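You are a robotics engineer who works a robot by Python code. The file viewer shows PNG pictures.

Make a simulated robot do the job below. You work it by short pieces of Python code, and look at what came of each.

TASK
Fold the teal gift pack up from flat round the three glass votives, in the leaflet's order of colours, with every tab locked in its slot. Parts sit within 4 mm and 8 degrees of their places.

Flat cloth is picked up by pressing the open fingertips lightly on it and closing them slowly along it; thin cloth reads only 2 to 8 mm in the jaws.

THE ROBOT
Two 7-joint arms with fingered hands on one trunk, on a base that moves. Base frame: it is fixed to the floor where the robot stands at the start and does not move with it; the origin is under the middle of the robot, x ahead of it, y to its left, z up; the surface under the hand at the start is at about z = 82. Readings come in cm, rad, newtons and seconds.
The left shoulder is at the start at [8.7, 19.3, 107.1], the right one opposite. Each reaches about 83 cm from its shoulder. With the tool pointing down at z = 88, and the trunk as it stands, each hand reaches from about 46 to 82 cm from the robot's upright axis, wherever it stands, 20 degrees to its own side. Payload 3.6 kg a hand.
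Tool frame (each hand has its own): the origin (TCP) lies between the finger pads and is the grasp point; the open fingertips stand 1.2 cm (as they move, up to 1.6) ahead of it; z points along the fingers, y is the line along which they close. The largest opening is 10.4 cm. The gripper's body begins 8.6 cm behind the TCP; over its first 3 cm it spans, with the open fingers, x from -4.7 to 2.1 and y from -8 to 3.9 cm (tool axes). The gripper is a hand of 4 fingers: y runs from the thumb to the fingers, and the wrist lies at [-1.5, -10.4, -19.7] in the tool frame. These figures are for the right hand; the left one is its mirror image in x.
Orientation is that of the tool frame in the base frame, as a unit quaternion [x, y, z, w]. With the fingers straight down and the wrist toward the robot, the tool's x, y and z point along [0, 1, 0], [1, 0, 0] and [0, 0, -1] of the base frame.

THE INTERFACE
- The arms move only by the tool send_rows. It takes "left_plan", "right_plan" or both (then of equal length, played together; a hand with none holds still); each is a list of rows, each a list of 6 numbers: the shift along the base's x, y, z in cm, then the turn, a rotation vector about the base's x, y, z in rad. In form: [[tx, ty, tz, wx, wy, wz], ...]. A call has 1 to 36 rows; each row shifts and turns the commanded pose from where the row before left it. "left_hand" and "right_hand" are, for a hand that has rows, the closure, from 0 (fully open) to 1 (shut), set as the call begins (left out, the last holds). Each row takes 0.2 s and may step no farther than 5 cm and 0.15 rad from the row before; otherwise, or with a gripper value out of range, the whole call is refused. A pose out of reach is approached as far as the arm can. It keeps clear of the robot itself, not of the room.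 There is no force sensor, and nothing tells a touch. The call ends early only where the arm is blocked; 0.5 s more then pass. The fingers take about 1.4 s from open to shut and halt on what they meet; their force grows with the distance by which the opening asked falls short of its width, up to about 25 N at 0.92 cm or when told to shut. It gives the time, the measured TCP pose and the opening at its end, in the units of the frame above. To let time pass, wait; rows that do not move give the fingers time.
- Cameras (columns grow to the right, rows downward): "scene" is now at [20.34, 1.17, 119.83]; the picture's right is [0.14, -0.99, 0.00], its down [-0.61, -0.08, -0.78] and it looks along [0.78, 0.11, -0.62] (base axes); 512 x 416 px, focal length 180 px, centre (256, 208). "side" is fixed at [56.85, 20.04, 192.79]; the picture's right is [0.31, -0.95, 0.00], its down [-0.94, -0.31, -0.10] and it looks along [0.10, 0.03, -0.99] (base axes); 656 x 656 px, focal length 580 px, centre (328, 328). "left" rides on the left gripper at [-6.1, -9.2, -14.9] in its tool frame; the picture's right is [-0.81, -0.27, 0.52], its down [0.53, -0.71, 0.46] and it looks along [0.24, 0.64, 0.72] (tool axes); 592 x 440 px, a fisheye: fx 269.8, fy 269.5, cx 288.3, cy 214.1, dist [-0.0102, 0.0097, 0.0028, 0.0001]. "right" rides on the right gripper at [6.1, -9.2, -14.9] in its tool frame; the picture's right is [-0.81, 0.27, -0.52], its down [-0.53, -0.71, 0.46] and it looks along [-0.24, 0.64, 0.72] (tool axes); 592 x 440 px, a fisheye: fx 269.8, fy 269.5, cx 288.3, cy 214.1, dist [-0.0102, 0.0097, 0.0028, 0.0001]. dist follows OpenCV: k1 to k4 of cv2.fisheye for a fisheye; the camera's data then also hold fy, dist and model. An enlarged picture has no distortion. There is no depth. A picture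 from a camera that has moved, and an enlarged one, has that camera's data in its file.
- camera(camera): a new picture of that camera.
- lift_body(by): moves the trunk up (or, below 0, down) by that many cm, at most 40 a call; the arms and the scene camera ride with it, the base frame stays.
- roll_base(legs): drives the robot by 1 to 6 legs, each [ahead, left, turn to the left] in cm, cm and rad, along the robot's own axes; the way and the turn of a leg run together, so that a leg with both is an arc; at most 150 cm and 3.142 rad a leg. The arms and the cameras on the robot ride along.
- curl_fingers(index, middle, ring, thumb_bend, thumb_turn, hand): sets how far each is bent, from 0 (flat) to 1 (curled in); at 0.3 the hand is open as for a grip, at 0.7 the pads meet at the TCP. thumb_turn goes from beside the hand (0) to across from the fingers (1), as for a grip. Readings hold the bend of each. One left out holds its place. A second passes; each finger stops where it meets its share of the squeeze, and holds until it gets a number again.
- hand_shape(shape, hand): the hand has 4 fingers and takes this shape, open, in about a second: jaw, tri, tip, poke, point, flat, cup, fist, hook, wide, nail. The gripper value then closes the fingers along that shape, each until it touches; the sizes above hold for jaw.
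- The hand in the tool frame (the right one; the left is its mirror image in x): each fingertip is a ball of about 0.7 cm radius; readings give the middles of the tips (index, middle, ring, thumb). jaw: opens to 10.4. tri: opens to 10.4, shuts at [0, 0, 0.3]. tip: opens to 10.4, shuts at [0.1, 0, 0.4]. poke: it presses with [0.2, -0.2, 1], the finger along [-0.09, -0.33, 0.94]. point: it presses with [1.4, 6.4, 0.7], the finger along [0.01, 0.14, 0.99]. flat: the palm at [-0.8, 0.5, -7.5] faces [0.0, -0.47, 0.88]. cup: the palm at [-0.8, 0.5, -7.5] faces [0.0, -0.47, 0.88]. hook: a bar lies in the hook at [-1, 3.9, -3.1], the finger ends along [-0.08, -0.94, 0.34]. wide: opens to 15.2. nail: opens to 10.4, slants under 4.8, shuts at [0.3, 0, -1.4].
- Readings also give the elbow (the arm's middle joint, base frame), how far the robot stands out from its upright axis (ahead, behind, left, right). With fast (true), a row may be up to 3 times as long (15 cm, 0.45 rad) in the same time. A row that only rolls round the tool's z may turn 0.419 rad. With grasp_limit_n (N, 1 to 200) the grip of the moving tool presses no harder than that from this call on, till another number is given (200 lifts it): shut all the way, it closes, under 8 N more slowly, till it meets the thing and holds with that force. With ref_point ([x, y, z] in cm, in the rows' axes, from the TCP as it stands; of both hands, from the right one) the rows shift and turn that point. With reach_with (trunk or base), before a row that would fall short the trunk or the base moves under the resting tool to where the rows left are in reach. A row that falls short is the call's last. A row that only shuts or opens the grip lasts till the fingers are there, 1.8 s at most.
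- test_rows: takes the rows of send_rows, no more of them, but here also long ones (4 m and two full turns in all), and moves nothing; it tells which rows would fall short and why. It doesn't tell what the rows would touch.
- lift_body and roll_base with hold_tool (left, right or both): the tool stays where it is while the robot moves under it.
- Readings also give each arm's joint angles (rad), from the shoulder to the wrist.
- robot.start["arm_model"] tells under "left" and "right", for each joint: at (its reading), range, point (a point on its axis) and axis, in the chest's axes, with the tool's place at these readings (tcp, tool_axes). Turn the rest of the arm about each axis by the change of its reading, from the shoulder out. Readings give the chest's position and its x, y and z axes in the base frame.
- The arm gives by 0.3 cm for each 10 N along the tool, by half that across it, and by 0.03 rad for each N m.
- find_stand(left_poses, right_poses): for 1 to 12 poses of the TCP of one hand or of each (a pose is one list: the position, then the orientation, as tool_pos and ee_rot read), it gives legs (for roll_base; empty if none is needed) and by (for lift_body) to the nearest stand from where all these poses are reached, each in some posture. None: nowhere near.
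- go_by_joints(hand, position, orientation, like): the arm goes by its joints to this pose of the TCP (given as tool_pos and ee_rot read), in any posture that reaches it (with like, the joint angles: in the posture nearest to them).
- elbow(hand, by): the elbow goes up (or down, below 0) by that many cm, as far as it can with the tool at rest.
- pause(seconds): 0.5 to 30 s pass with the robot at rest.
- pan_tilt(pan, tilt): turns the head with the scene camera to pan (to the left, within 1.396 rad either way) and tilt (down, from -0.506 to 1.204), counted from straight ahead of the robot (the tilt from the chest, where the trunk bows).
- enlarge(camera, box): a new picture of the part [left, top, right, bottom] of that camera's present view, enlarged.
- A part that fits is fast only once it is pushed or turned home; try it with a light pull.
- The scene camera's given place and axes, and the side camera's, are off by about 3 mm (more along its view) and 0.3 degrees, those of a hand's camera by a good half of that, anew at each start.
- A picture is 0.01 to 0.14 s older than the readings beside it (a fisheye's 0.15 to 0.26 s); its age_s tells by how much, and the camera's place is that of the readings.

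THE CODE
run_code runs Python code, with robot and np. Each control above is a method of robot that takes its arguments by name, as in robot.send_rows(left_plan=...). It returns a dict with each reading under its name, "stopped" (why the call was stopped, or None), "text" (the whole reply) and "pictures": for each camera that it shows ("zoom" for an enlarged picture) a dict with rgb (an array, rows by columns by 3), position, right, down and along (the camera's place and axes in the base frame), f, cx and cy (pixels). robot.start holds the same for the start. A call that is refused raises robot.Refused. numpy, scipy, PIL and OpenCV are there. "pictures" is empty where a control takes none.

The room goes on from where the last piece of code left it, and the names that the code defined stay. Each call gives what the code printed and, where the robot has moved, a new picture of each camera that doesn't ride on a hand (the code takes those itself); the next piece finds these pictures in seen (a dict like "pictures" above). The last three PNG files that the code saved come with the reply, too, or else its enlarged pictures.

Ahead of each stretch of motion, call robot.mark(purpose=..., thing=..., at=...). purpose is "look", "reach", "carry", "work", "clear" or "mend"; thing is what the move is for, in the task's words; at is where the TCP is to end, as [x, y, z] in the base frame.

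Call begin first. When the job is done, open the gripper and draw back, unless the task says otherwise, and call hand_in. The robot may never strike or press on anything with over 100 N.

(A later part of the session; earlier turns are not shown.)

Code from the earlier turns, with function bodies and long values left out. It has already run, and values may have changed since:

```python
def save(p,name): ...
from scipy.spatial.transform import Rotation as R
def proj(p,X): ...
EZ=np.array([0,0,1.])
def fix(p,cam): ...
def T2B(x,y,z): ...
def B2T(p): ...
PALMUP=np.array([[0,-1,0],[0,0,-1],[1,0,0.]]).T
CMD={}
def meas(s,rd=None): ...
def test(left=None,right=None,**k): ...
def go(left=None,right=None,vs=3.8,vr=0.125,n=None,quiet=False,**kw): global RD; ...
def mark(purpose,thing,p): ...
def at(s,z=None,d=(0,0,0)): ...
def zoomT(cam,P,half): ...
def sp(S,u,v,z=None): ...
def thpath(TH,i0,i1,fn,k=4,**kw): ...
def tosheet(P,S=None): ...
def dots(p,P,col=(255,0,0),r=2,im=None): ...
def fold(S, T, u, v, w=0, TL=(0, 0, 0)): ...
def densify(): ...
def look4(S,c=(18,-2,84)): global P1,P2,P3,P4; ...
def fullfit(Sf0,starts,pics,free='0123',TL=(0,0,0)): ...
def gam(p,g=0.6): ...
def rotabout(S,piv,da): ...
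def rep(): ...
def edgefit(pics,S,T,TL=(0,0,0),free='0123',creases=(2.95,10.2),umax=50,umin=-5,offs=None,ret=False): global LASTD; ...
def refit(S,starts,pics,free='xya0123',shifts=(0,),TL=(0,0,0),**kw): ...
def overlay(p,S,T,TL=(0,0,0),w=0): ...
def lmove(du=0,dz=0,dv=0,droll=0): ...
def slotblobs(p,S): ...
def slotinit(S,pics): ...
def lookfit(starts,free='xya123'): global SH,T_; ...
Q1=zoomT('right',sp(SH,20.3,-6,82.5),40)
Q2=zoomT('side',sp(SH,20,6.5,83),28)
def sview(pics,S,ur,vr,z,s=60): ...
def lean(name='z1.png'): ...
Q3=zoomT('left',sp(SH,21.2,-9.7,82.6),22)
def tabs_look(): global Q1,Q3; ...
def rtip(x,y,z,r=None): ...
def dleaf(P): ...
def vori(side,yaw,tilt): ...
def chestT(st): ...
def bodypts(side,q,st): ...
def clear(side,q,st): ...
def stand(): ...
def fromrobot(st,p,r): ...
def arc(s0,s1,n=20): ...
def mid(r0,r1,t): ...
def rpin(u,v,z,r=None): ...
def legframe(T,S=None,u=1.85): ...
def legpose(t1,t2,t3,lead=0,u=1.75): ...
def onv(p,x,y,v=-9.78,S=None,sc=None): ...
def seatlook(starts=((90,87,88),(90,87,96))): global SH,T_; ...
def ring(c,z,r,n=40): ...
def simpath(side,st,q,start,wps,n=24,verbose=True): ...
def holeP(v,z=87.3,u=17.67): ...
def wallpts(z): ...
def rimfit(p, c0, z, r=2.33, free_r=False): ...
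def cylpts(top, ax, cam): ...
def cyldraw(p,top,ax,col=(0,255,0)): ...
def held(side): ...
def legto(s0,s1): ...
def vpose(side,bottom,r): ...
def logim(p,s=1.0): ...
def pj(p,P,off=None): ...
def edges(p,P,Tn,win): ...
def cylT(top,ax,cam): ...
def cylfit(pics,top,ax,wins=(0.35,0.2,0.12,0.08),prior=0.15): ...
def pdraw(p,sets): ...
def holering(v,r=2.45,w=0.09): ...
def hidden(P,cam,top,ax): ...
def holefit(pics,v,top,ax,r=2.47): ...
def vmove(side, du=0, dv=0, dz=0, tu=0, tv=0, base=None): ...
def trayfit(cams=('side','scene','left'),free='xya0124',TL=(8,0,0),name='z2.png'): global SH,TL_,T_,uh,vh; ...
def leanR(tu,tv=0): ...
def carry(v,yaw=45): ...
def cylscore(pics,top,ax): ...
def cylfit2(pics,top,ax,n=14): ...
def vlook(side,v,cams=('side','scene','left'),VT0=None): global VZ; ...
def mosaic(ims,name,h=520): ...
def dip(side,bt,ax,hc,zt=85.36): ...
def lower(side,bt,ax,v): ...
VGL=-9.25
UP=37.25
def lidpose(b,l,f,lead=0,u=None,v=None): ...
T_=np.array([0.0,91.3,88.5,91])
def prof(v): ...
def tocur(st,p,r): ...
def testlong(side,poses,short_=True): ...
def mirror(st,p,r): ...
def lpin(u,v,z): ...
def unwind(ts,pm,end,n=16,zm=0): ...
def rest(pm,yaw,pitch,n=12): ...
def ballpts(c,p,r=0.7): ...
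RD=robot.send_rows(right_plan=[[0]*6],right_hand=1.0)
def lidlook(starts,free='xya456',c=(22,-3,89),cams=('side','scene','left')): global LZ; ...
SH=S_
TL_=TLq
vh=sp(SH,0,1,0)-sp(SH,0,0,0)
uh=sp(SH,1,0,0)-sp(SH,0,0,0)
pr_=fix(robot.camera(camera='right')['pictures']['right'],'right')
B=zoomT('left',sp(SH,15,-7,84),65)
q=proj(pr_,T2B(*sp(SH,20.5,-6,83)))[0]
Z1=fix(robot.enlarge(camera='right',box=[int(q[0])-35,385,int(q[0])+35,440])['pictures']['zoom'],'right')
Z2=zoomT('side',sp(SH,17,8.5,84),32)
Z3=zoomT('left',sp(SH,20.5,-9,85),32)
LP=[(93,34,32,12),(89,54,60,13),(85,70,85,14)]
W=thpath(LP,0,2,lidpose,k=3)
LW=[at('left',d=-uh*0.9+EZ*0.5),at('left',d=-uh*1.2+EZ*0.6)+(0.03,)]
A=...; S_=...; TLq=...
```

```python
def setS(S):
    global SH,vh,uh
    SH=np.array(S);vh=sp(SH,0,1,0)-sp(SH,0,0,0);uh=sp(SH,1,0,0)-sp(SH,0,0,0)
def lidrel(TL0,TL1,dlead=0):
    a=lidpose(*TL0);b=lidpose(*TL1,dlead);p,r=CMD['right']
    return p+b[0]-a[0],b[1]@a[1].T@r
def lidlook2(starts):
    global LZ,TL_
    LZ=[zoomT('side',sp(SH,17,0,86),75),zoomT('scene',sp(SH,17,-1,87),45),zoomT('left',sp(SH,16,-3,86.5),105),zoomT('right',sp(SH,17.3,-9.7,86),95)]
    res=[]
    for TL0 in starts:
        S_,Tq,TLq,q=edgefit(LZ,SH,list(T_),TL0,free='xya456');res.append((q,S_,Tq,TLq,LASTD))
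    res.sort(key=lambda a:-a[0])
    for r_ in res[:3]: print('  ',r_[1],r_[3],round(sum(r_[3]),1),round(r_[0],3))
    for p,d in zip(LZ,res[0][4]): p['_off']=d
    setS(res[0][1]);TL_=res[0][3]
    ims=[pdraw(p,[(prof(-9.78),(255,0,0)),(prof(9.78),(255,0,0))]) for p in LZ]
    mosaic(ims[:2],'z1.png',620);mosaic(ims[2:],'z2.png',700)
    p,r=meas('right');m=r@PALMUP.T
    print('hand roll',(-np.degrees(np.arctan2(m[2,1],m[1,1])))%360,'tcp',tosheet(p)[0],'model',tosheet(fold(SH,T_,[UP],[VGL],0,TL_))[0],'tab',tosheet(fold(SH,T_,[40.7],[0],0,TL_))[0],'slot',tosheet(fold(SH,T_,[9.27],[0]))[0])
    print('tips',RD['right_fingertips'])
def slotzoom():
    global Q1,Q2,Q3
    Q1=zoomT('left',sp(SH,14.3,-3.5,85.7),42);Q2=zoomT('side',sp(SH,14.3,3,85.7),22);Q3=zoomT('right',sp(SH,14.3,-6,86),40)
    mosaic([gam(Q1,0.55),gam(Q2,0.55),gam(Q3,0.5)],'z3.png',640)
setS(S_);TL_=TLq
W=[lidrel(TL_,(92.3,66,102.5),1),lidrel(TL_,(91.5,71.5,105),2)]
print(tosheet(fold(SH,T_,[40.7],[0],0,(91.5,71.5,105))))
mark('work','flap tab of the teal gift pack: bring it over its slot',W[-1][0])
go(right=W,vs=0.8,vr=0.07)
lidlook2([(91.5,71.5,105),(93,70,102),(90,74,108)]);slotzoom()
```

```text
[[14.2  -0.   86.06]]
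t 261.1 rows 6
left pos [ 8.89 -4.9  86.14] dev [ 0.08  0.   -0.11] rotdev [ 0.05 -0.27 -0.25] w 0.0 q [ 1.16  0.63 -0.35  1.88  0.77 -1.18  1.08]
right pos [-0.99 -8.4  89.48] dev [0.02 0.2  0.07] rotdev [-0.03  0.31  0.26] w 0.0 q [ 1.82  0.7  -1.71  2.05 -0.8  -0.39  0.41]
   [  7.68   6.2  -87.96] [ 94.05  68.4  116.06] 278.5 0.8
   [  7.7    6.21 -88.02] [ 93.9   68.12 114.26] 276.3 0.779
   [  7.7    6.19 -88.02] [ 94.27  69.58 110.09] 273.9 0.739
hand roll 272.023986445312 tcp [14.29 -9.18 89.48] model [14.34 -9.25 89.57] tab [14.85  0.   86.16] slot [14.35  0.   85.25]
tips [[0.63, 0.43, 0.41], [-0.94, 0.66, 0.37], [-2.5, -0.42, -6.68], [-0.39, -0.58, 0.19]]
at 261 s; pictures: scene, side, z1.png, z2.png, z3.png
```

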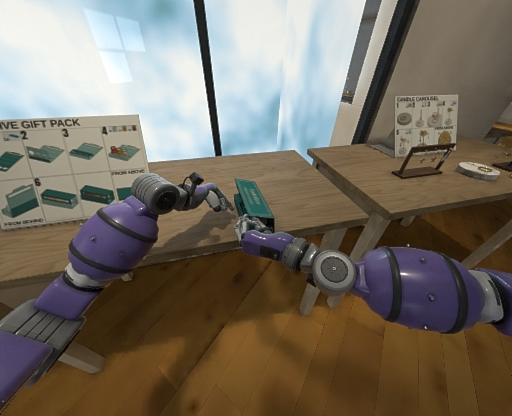

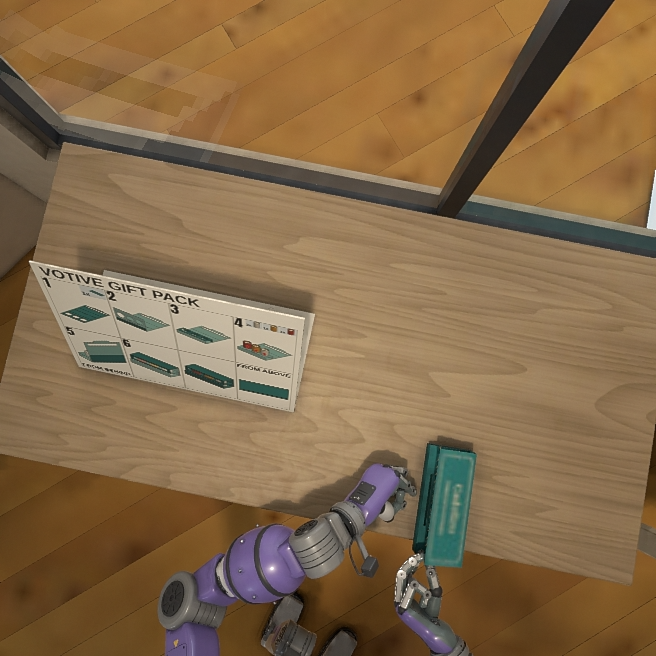

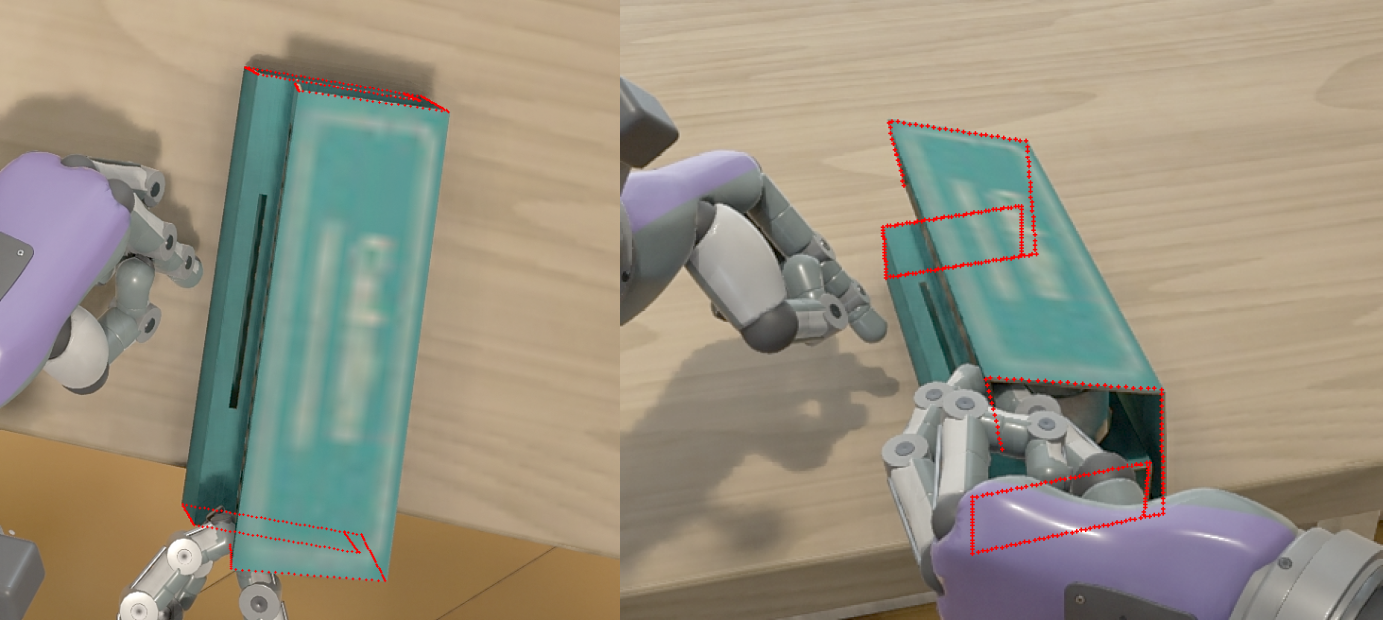

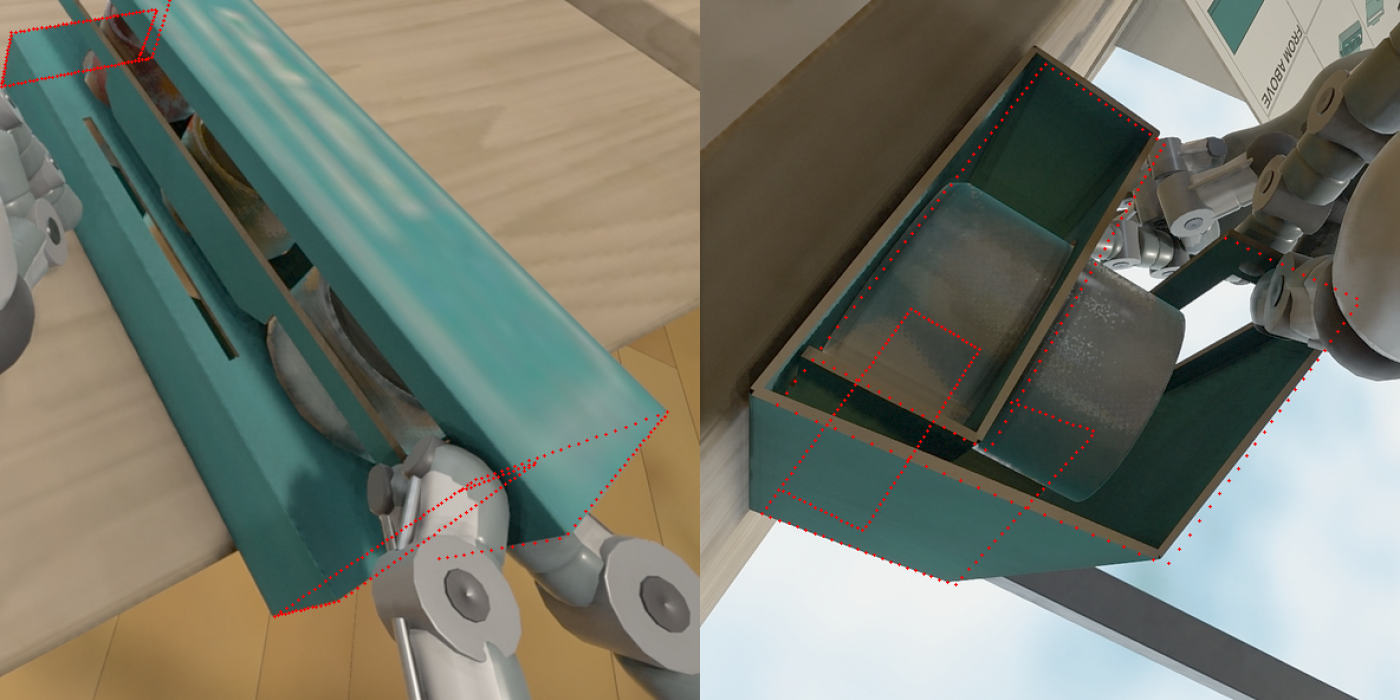

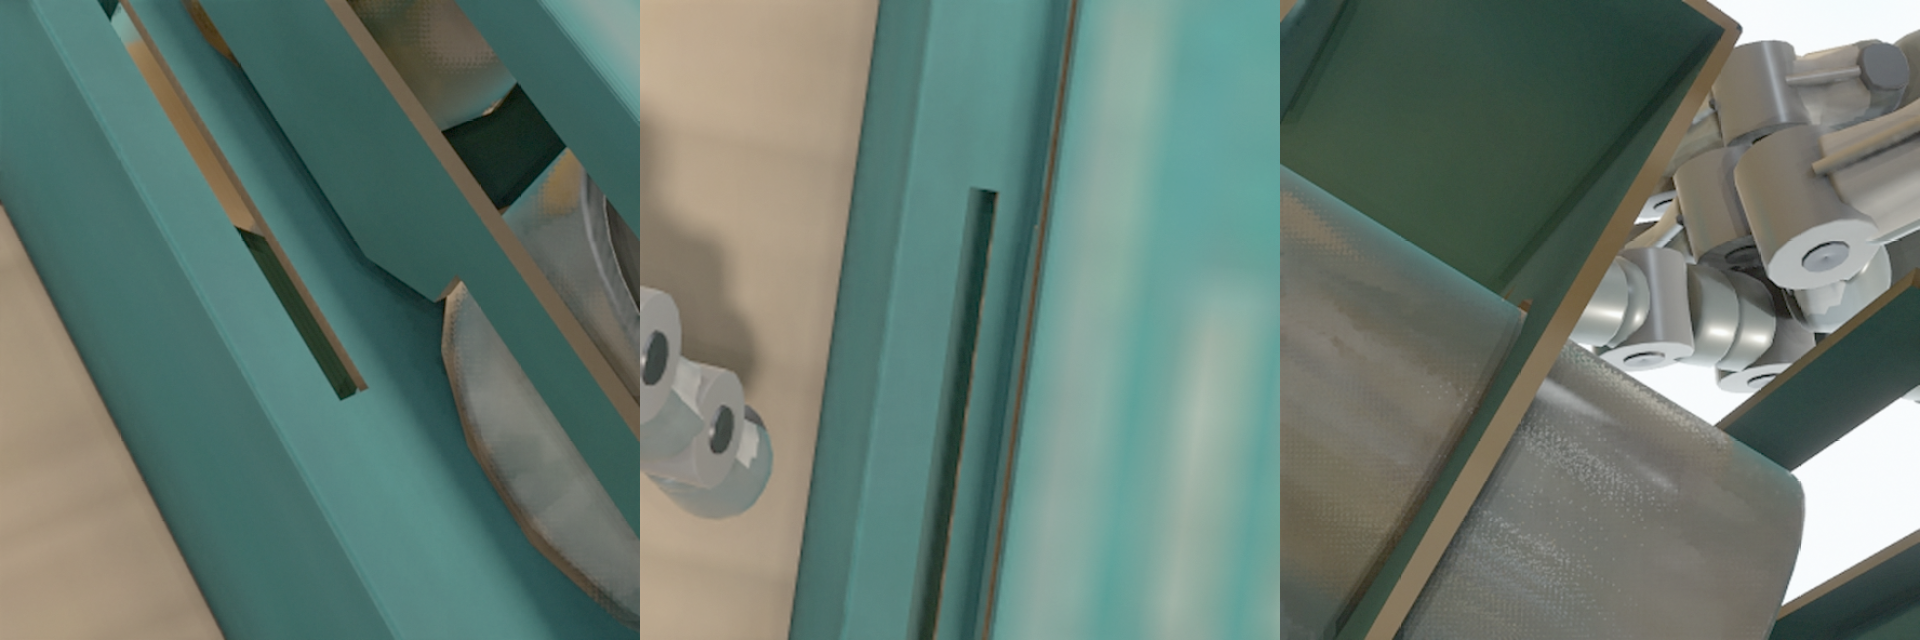

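```python
Z1=zoomT('right',sp(SH,20.5,-9.7,82.5),22);Z2=zoomT('right',sp(SH,17.3,-9.7,84),75)
mosaic([gam(Z1,0.5),gam(Z2,0.55)],'z1.png',800)
print(tosheet(B2T(Z1['position'])))
save(dict(rgb=gam(Z2,0.55)),'z2.png')
```

```text
[[ 23.63 -24.32  83.64]]
at 261 s; pictures: z1.png, z2.png
```

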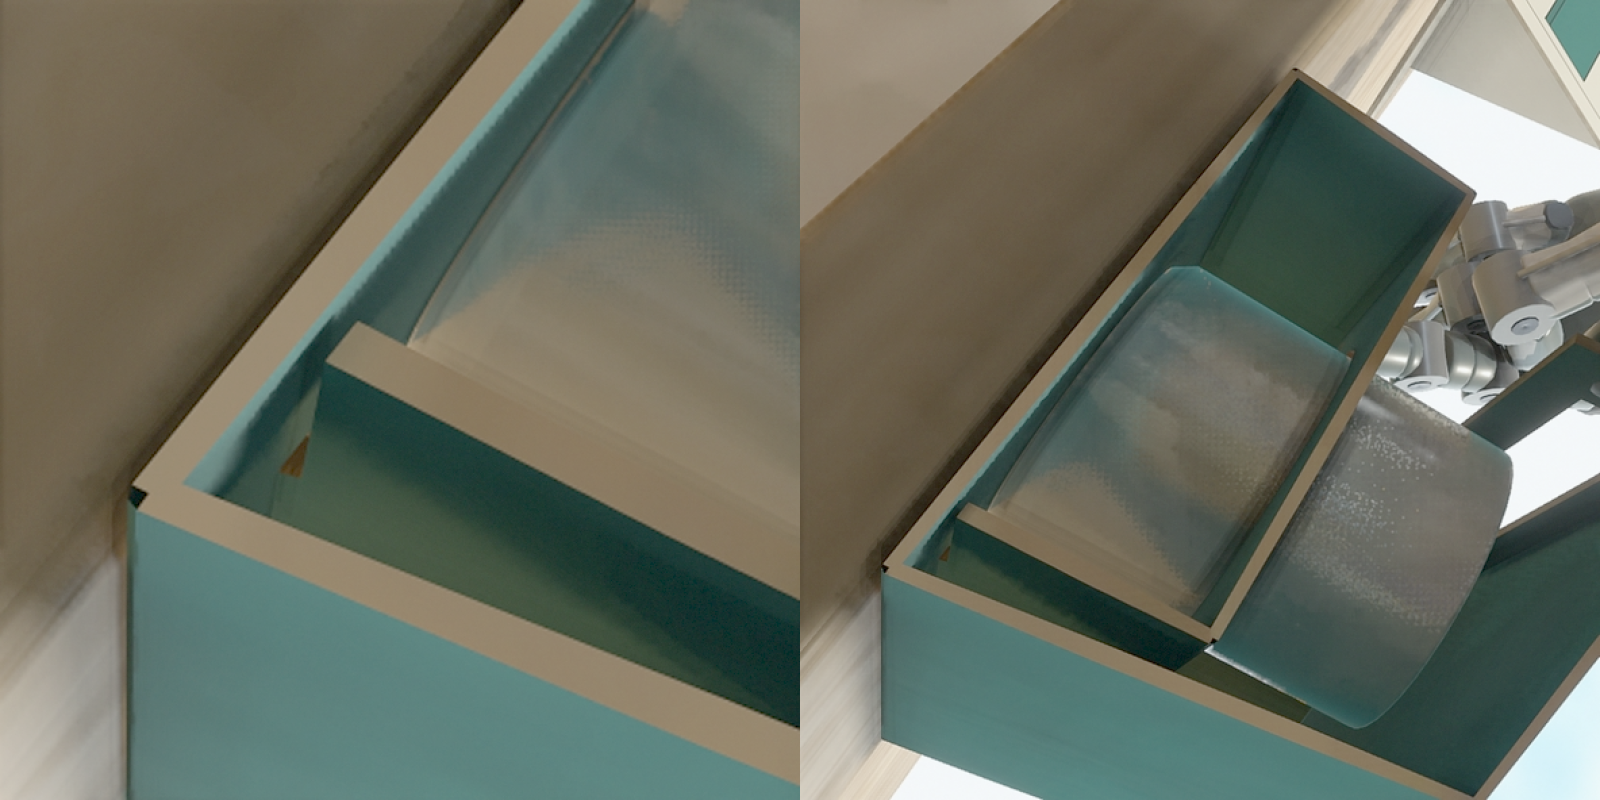

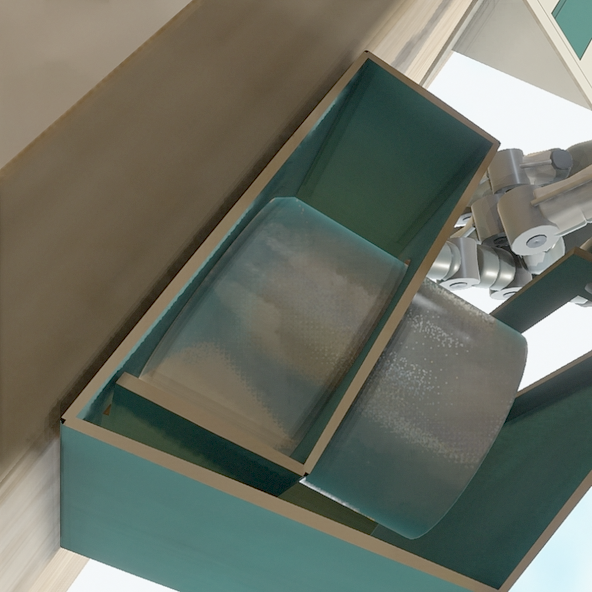

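```python
def endangles(p,pts):
    V={k:onv(p,*xy,v=(-9.6 if k=='foot' else -9.78))[[0,2]] for k,xy in pts.items()}
    def dirn(a,b): d=V[b]-V[a];return np.degrees(np.arctan2(d[1],d[0]))
    for k in V: print(k,V[k].round(2),end='; ')
    print('\nfloor',dirn('front','back').round(1),'wall lean',(90-dirn('front','wtop')).round(1),'deck',dirn('wtop','dend').round(1),'leg lean',(90-dirn('foot','dend')).round(1))
    return V
V=endangles(Z2,dict(front=(366.5,55),wtop=(495,143),dend=(305,472),foot=(121,378.5),back=(68,418)))
```

```text
front [13.29 81.96]; wtop [13.37 85.08]; dend [20.54 85.17]; foot [20.53 82.13]; back [21.32 81.93]; 
floor -0.2 wall lean 1.4 deck 0.7 leg lean 0.1
at 261 s; pictures: none, as the robot has not moved
```

```python
T_=np.array([0,91.6,87.6,91])
def rmove(du=0,dz=0,dv=0,droll=0):
    p,r=CMD['right'];return p+uh*du+vh*dv+EZ*dz,R.from_rotvec(-vh*np.radians(droll)).as_matrix()@r
go(right=[rmove(du=0.05,dz=-0.45,droll=-8.5)],n=4)
lidlook2([(92,74,104),(93,72,108),(91,76,100)]);slotzoom()
```

```text
t 262.4 rows 4
left pos [ 8.88 -4.9  86.15] dev [ 0.07  0.   -0.1 ] rotdev [ 0.05 -0.27 -0.25] w 0.0 q [ 1.16  0.63 -0.35  1.88  0.77 -1.18  1.08]
right pos [-0.9  -8.55 89.16] dev [0.1 0.1 0.2] rotdev [-0.15  0.32  0.06] w 0.0 q [ 1.62  0.7  -1.52  2.02 -1.   -0.33  0.59]
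   [  7.74   6.21 -88.03] [ 90.7   75.42 106.63] 272.8 0.807
   [  7.74   6.21 -88.02] [ 90.7   75.42 106.64] 272.8 0.807
   [  7.74   6.21 -88.02] [ 90.76  75.22 106.71] 272.7 0.805
hand roll 263.65083484052644 tcp [14.46 -9.15 89.16] model [14.45 -9.25 89.13] tab [14.62 -0.   85.68] slot [14.37 -0.   85.26]
tips [[0.94, 0.28, 0.31], [-1.07, 0.56, 0.41], [-2.5, -0.42, -6.68], [-0.31, -0.6, 0.15]]
at 262 s; pictures: scene, side, z1.png, z2.png, z3.png
```

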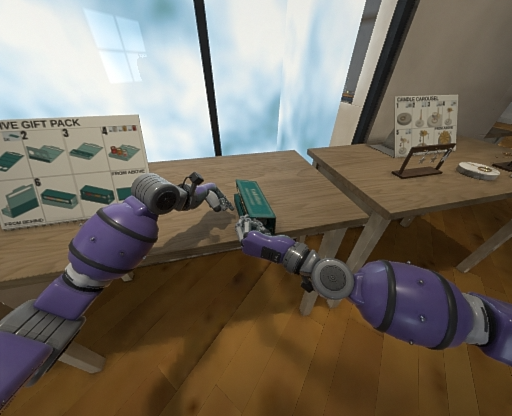

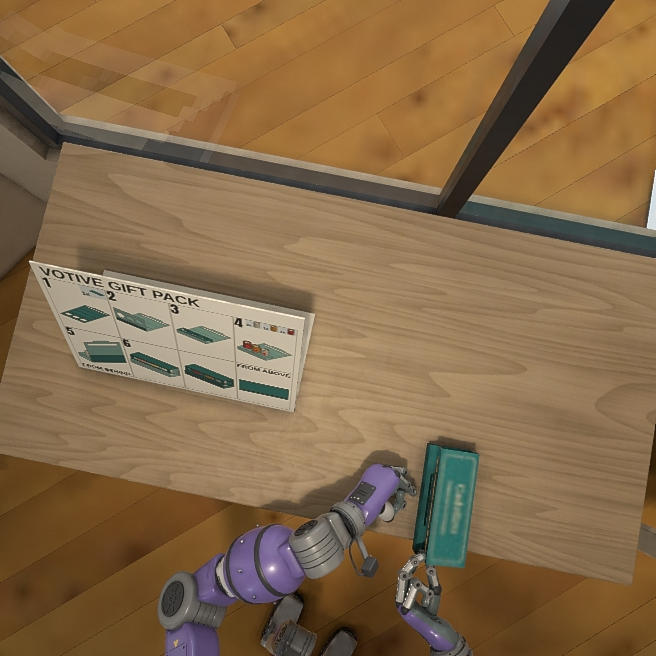

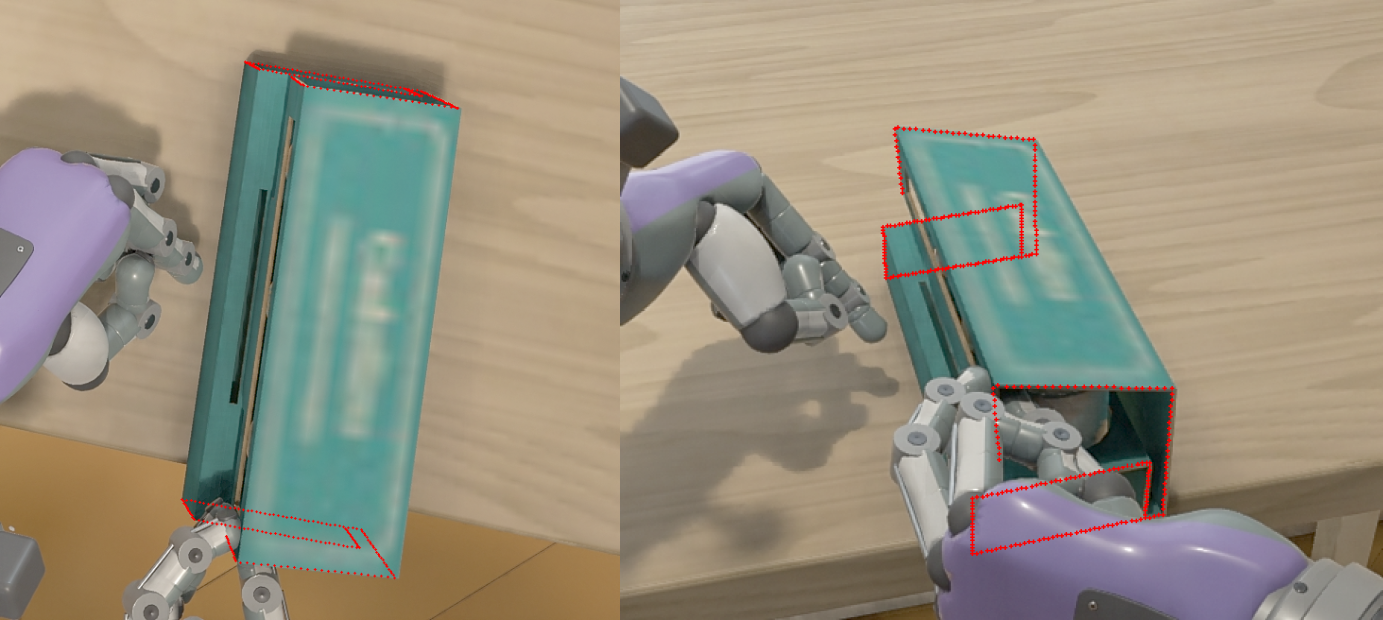

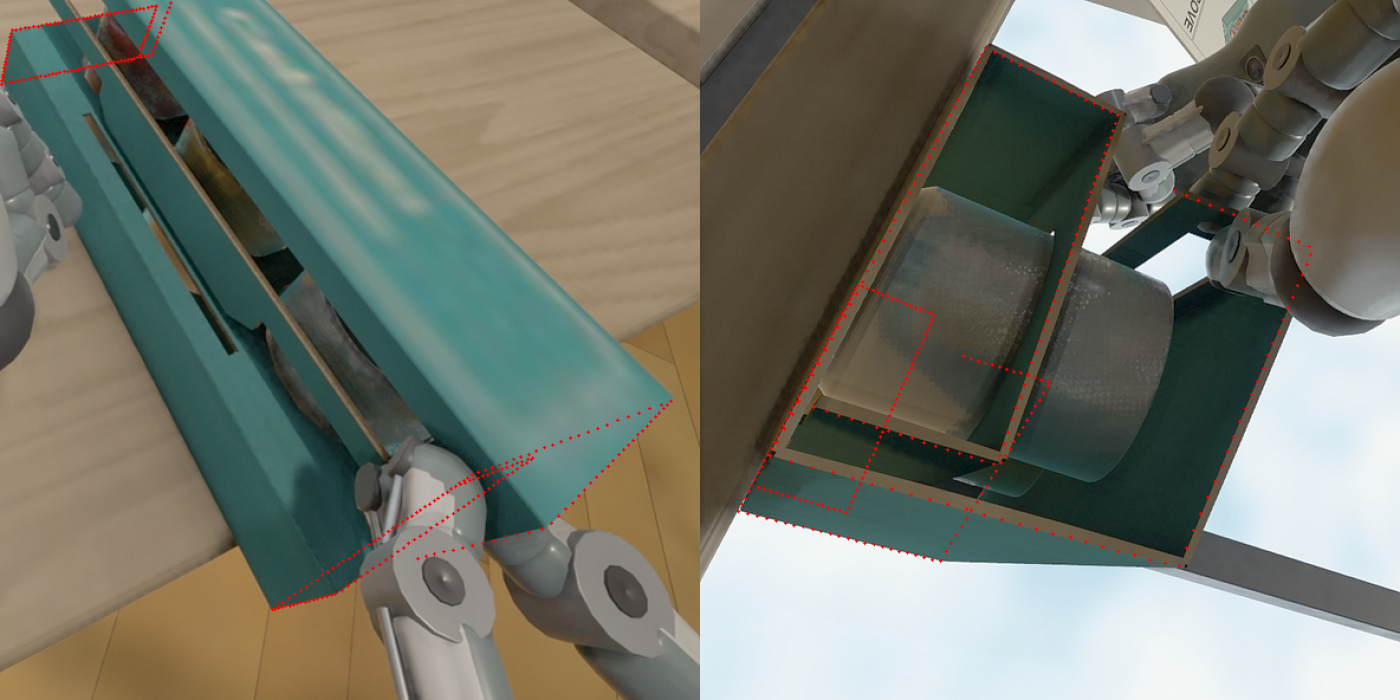

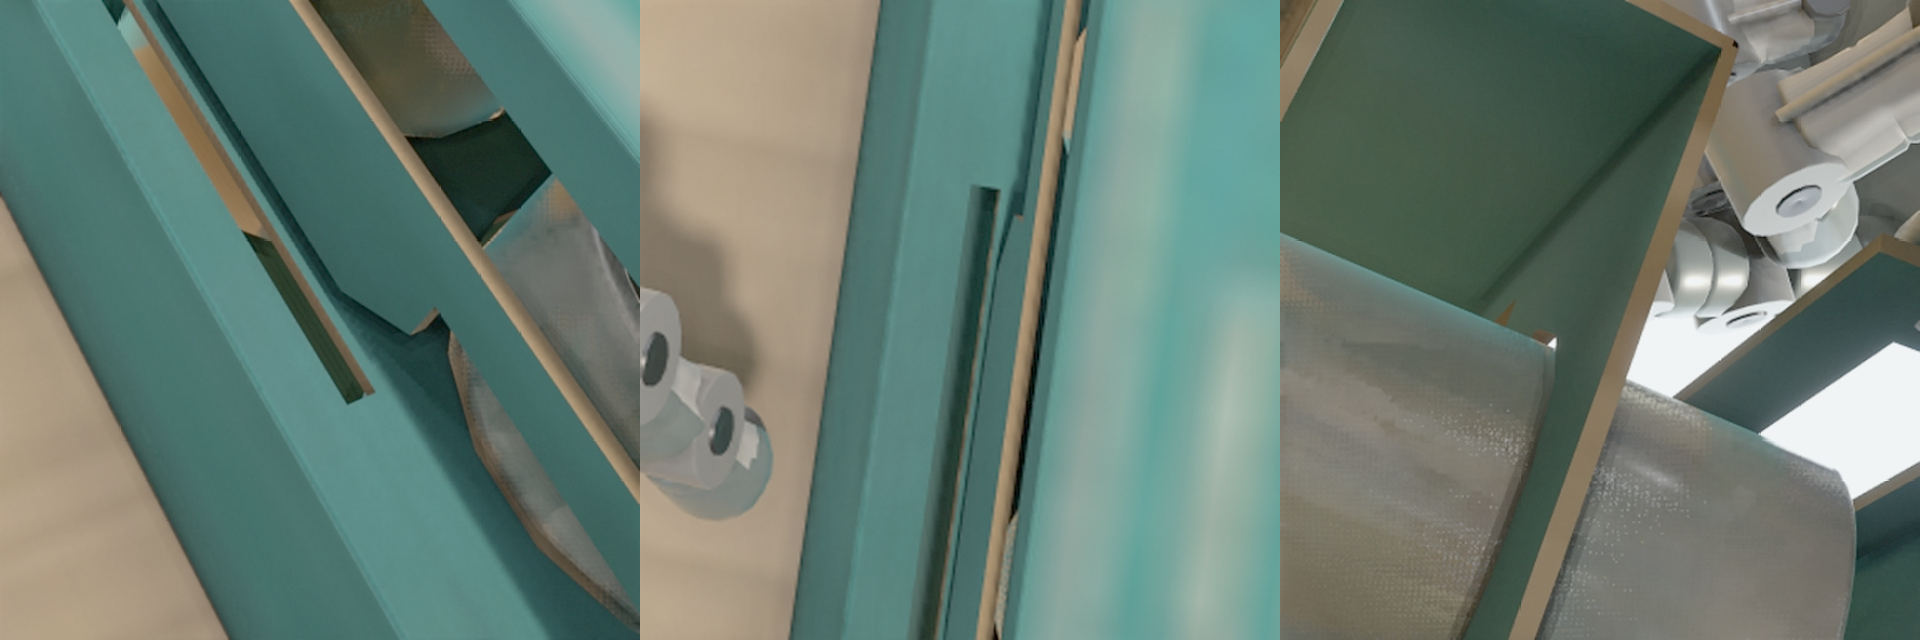

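```python
go(right=[rmove(du=-0.08,dz=-0.2,droll=-4)],n=3)
lidlook2([(91,77,101),(92,75,104)]);slotzoom()
```

```text
t 263.4 rows 3
left pos [ 8.88 -4.89 86.15] dev [ 0.07  0.01 -0.1 ] rotdev [ 0.05 -0.27 -0.25] w 0.0 q [ 1.16  0.63 -0.35  1.88  0.77 -1.19  1.08]
right pos [-1.03 -8.53 88.87] dev [-0.02  0.05  0.11] rotdev [-0.24  0.31  0.1 ] w 0.0 q [ 1.53  0.69 -1.44  2.   -1.12 -0.3   0.7 ]
   [  7.78   6.22 -88.16] [90.05 78.69 99.1 ] 267.8 0.791
   [  7.78   6.22 -88.16] [90.05 78.71 99.12] 267.9 0.789
hand roll 259.7376456952303 tcp [14.46 -9.28 88.87] model [14.32 -9.25 88.81] tab [14.19  0.   85.36] slot [14.37  0.   85.26]
tips [[0.85, 0.36, 0.3], [-0.82, 0.58, 0.41], [-2.5, -0.42, -6.68], [-0.04, -0.57, 0.23]]
at 264 s; pictures: scene, side, z1.png, z2.png, z3.png
```

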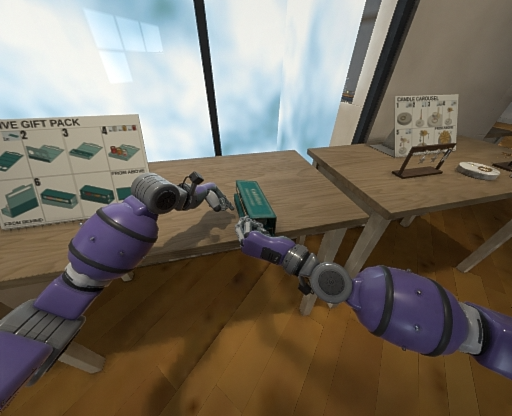

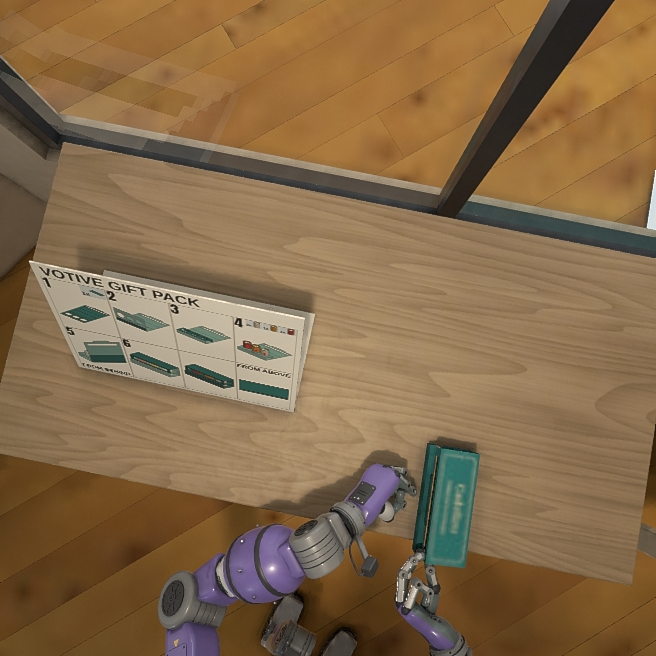

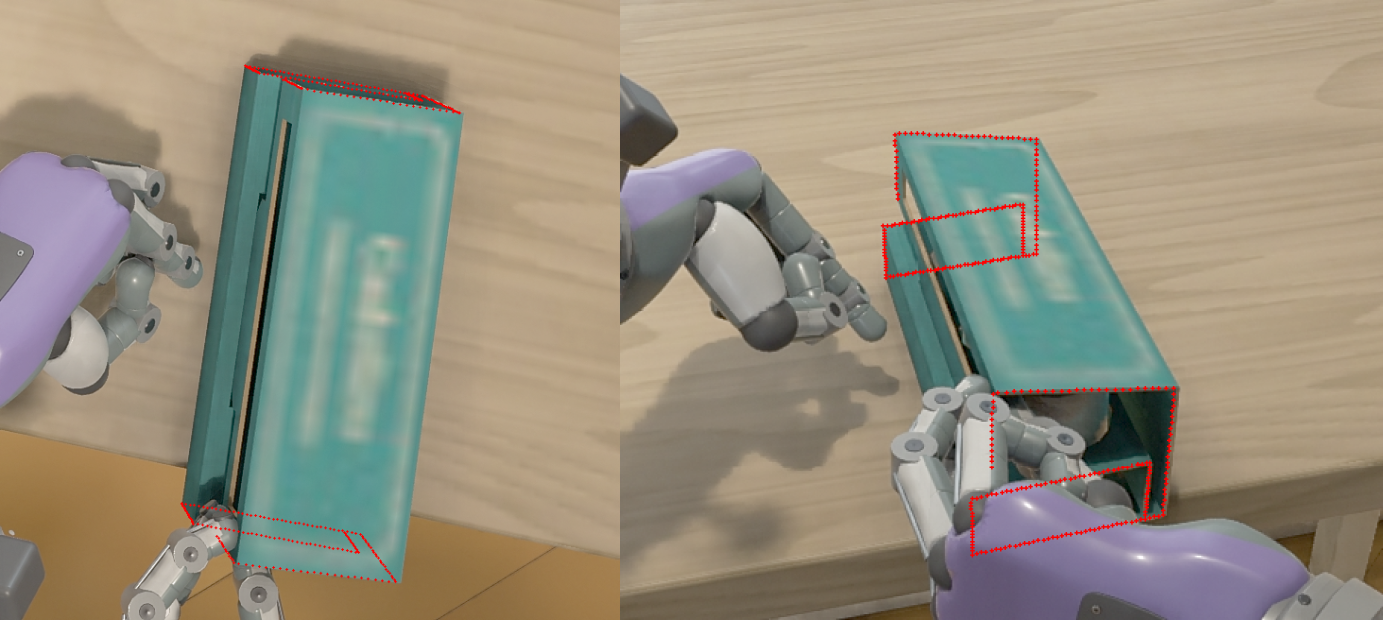

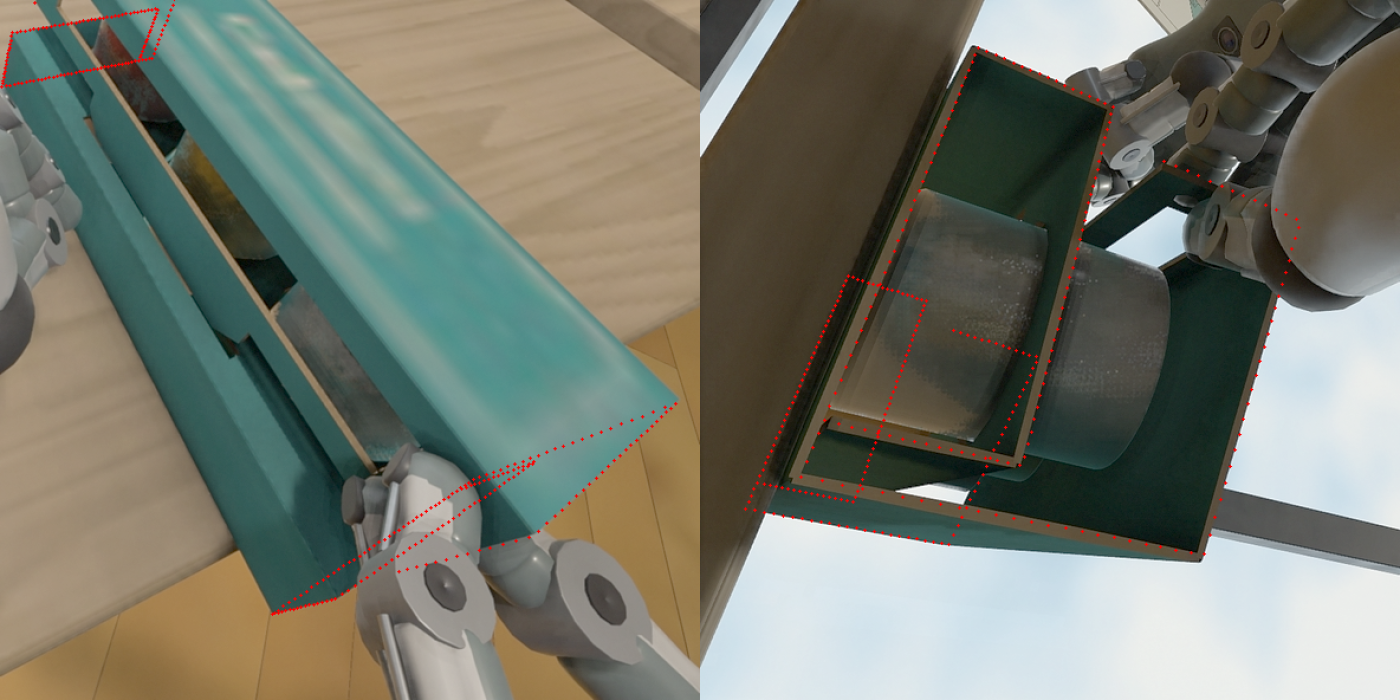

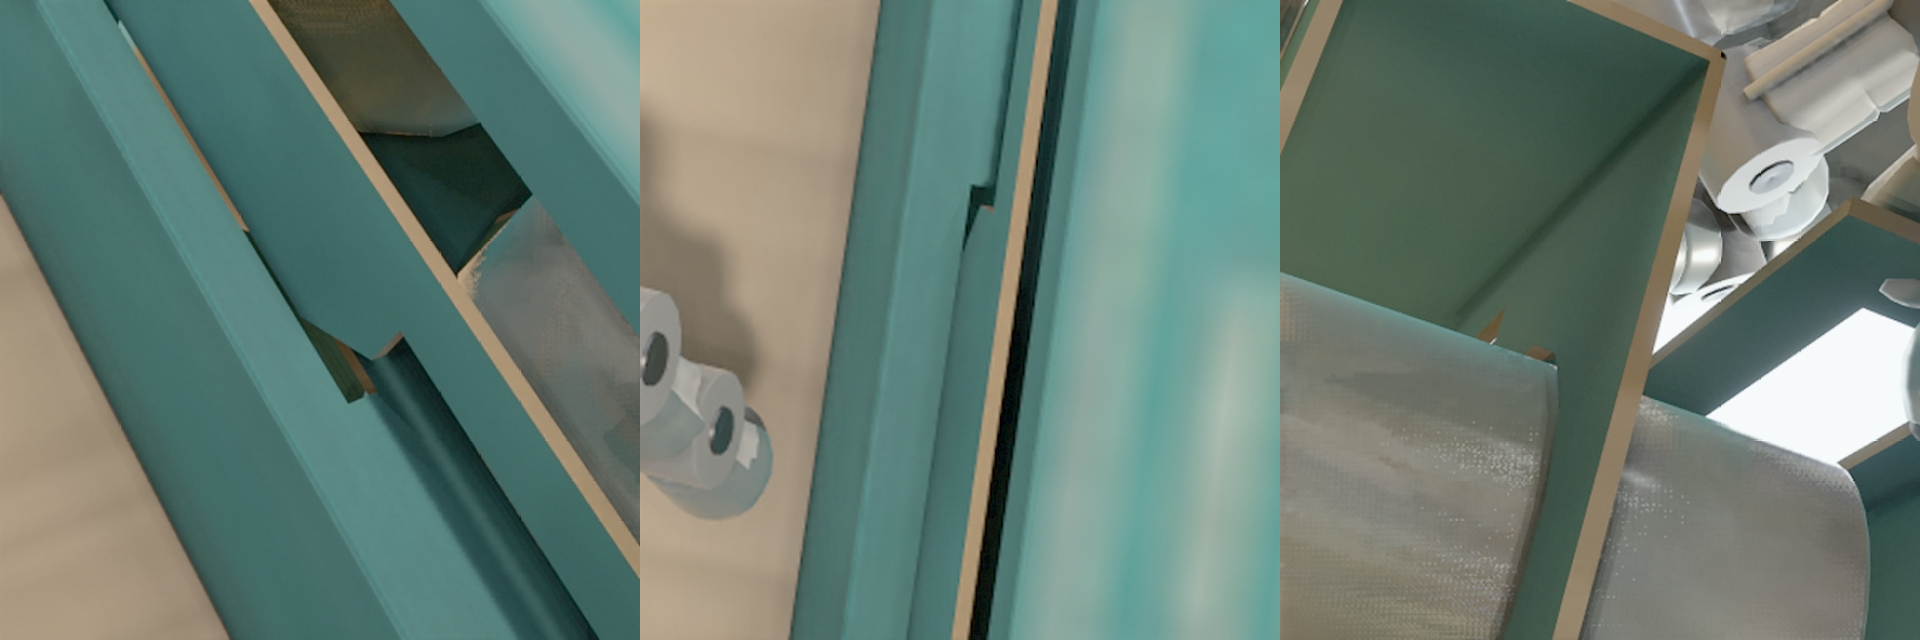

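```python
mark('work','flap tab of the teal gift pack: slide it into the deck slot',rmove(dz=-1.5)[0])
go(right=[rmove(du=0.04,dz=-0.1,droll=1.0)+(0.1,),rmove(du=0.05,dz=-0.5,droll=1.0)+(0.25,)])
lidlook2([(90,82,97),(91,79,99)]);slotzoom()
```

```text
t 264.6 rows 4
left pos [ 8.88 -4.89 86.14] dev [ 0.07  0.01 -0.11] rotdev [ 0.05 -0.27 -0.25] w 0.0 q [ 1.16  0.63 -0.35  1.88  0.77 -1.19  1.08]
right pos [-1.   -8.57 88.45] dev [0.01 0.05 0.19] rotdev [-0.05  0.45  0.26] w 0.0 q [ 1.53  0.69 -1.45  1.99 -1.12 -0.29  0.69]
   [  7.74   6.25 -88.03] [88.58 83.7  95.92] 268.2 0.788
   [  7.74   6.25 -88.02] [88.58 83.69 95.92] 268.2 0.788
hand roll 260.5488050202401 tcp [14.51 -9.25 88.45] model [14.44 -9.25 88.37] tab [14.33 -0.   84.92] slot [14.37  0.   85.26]
tips [[0.95, 0.42, 0.47], [-0.82, 0.58, 0.41], [-2.5, -0.42, -6.68], [-0.04, -0.57, 0.23]]
at 265 s; pictures: scene, side, z1.png, z2.png, z3.png
```

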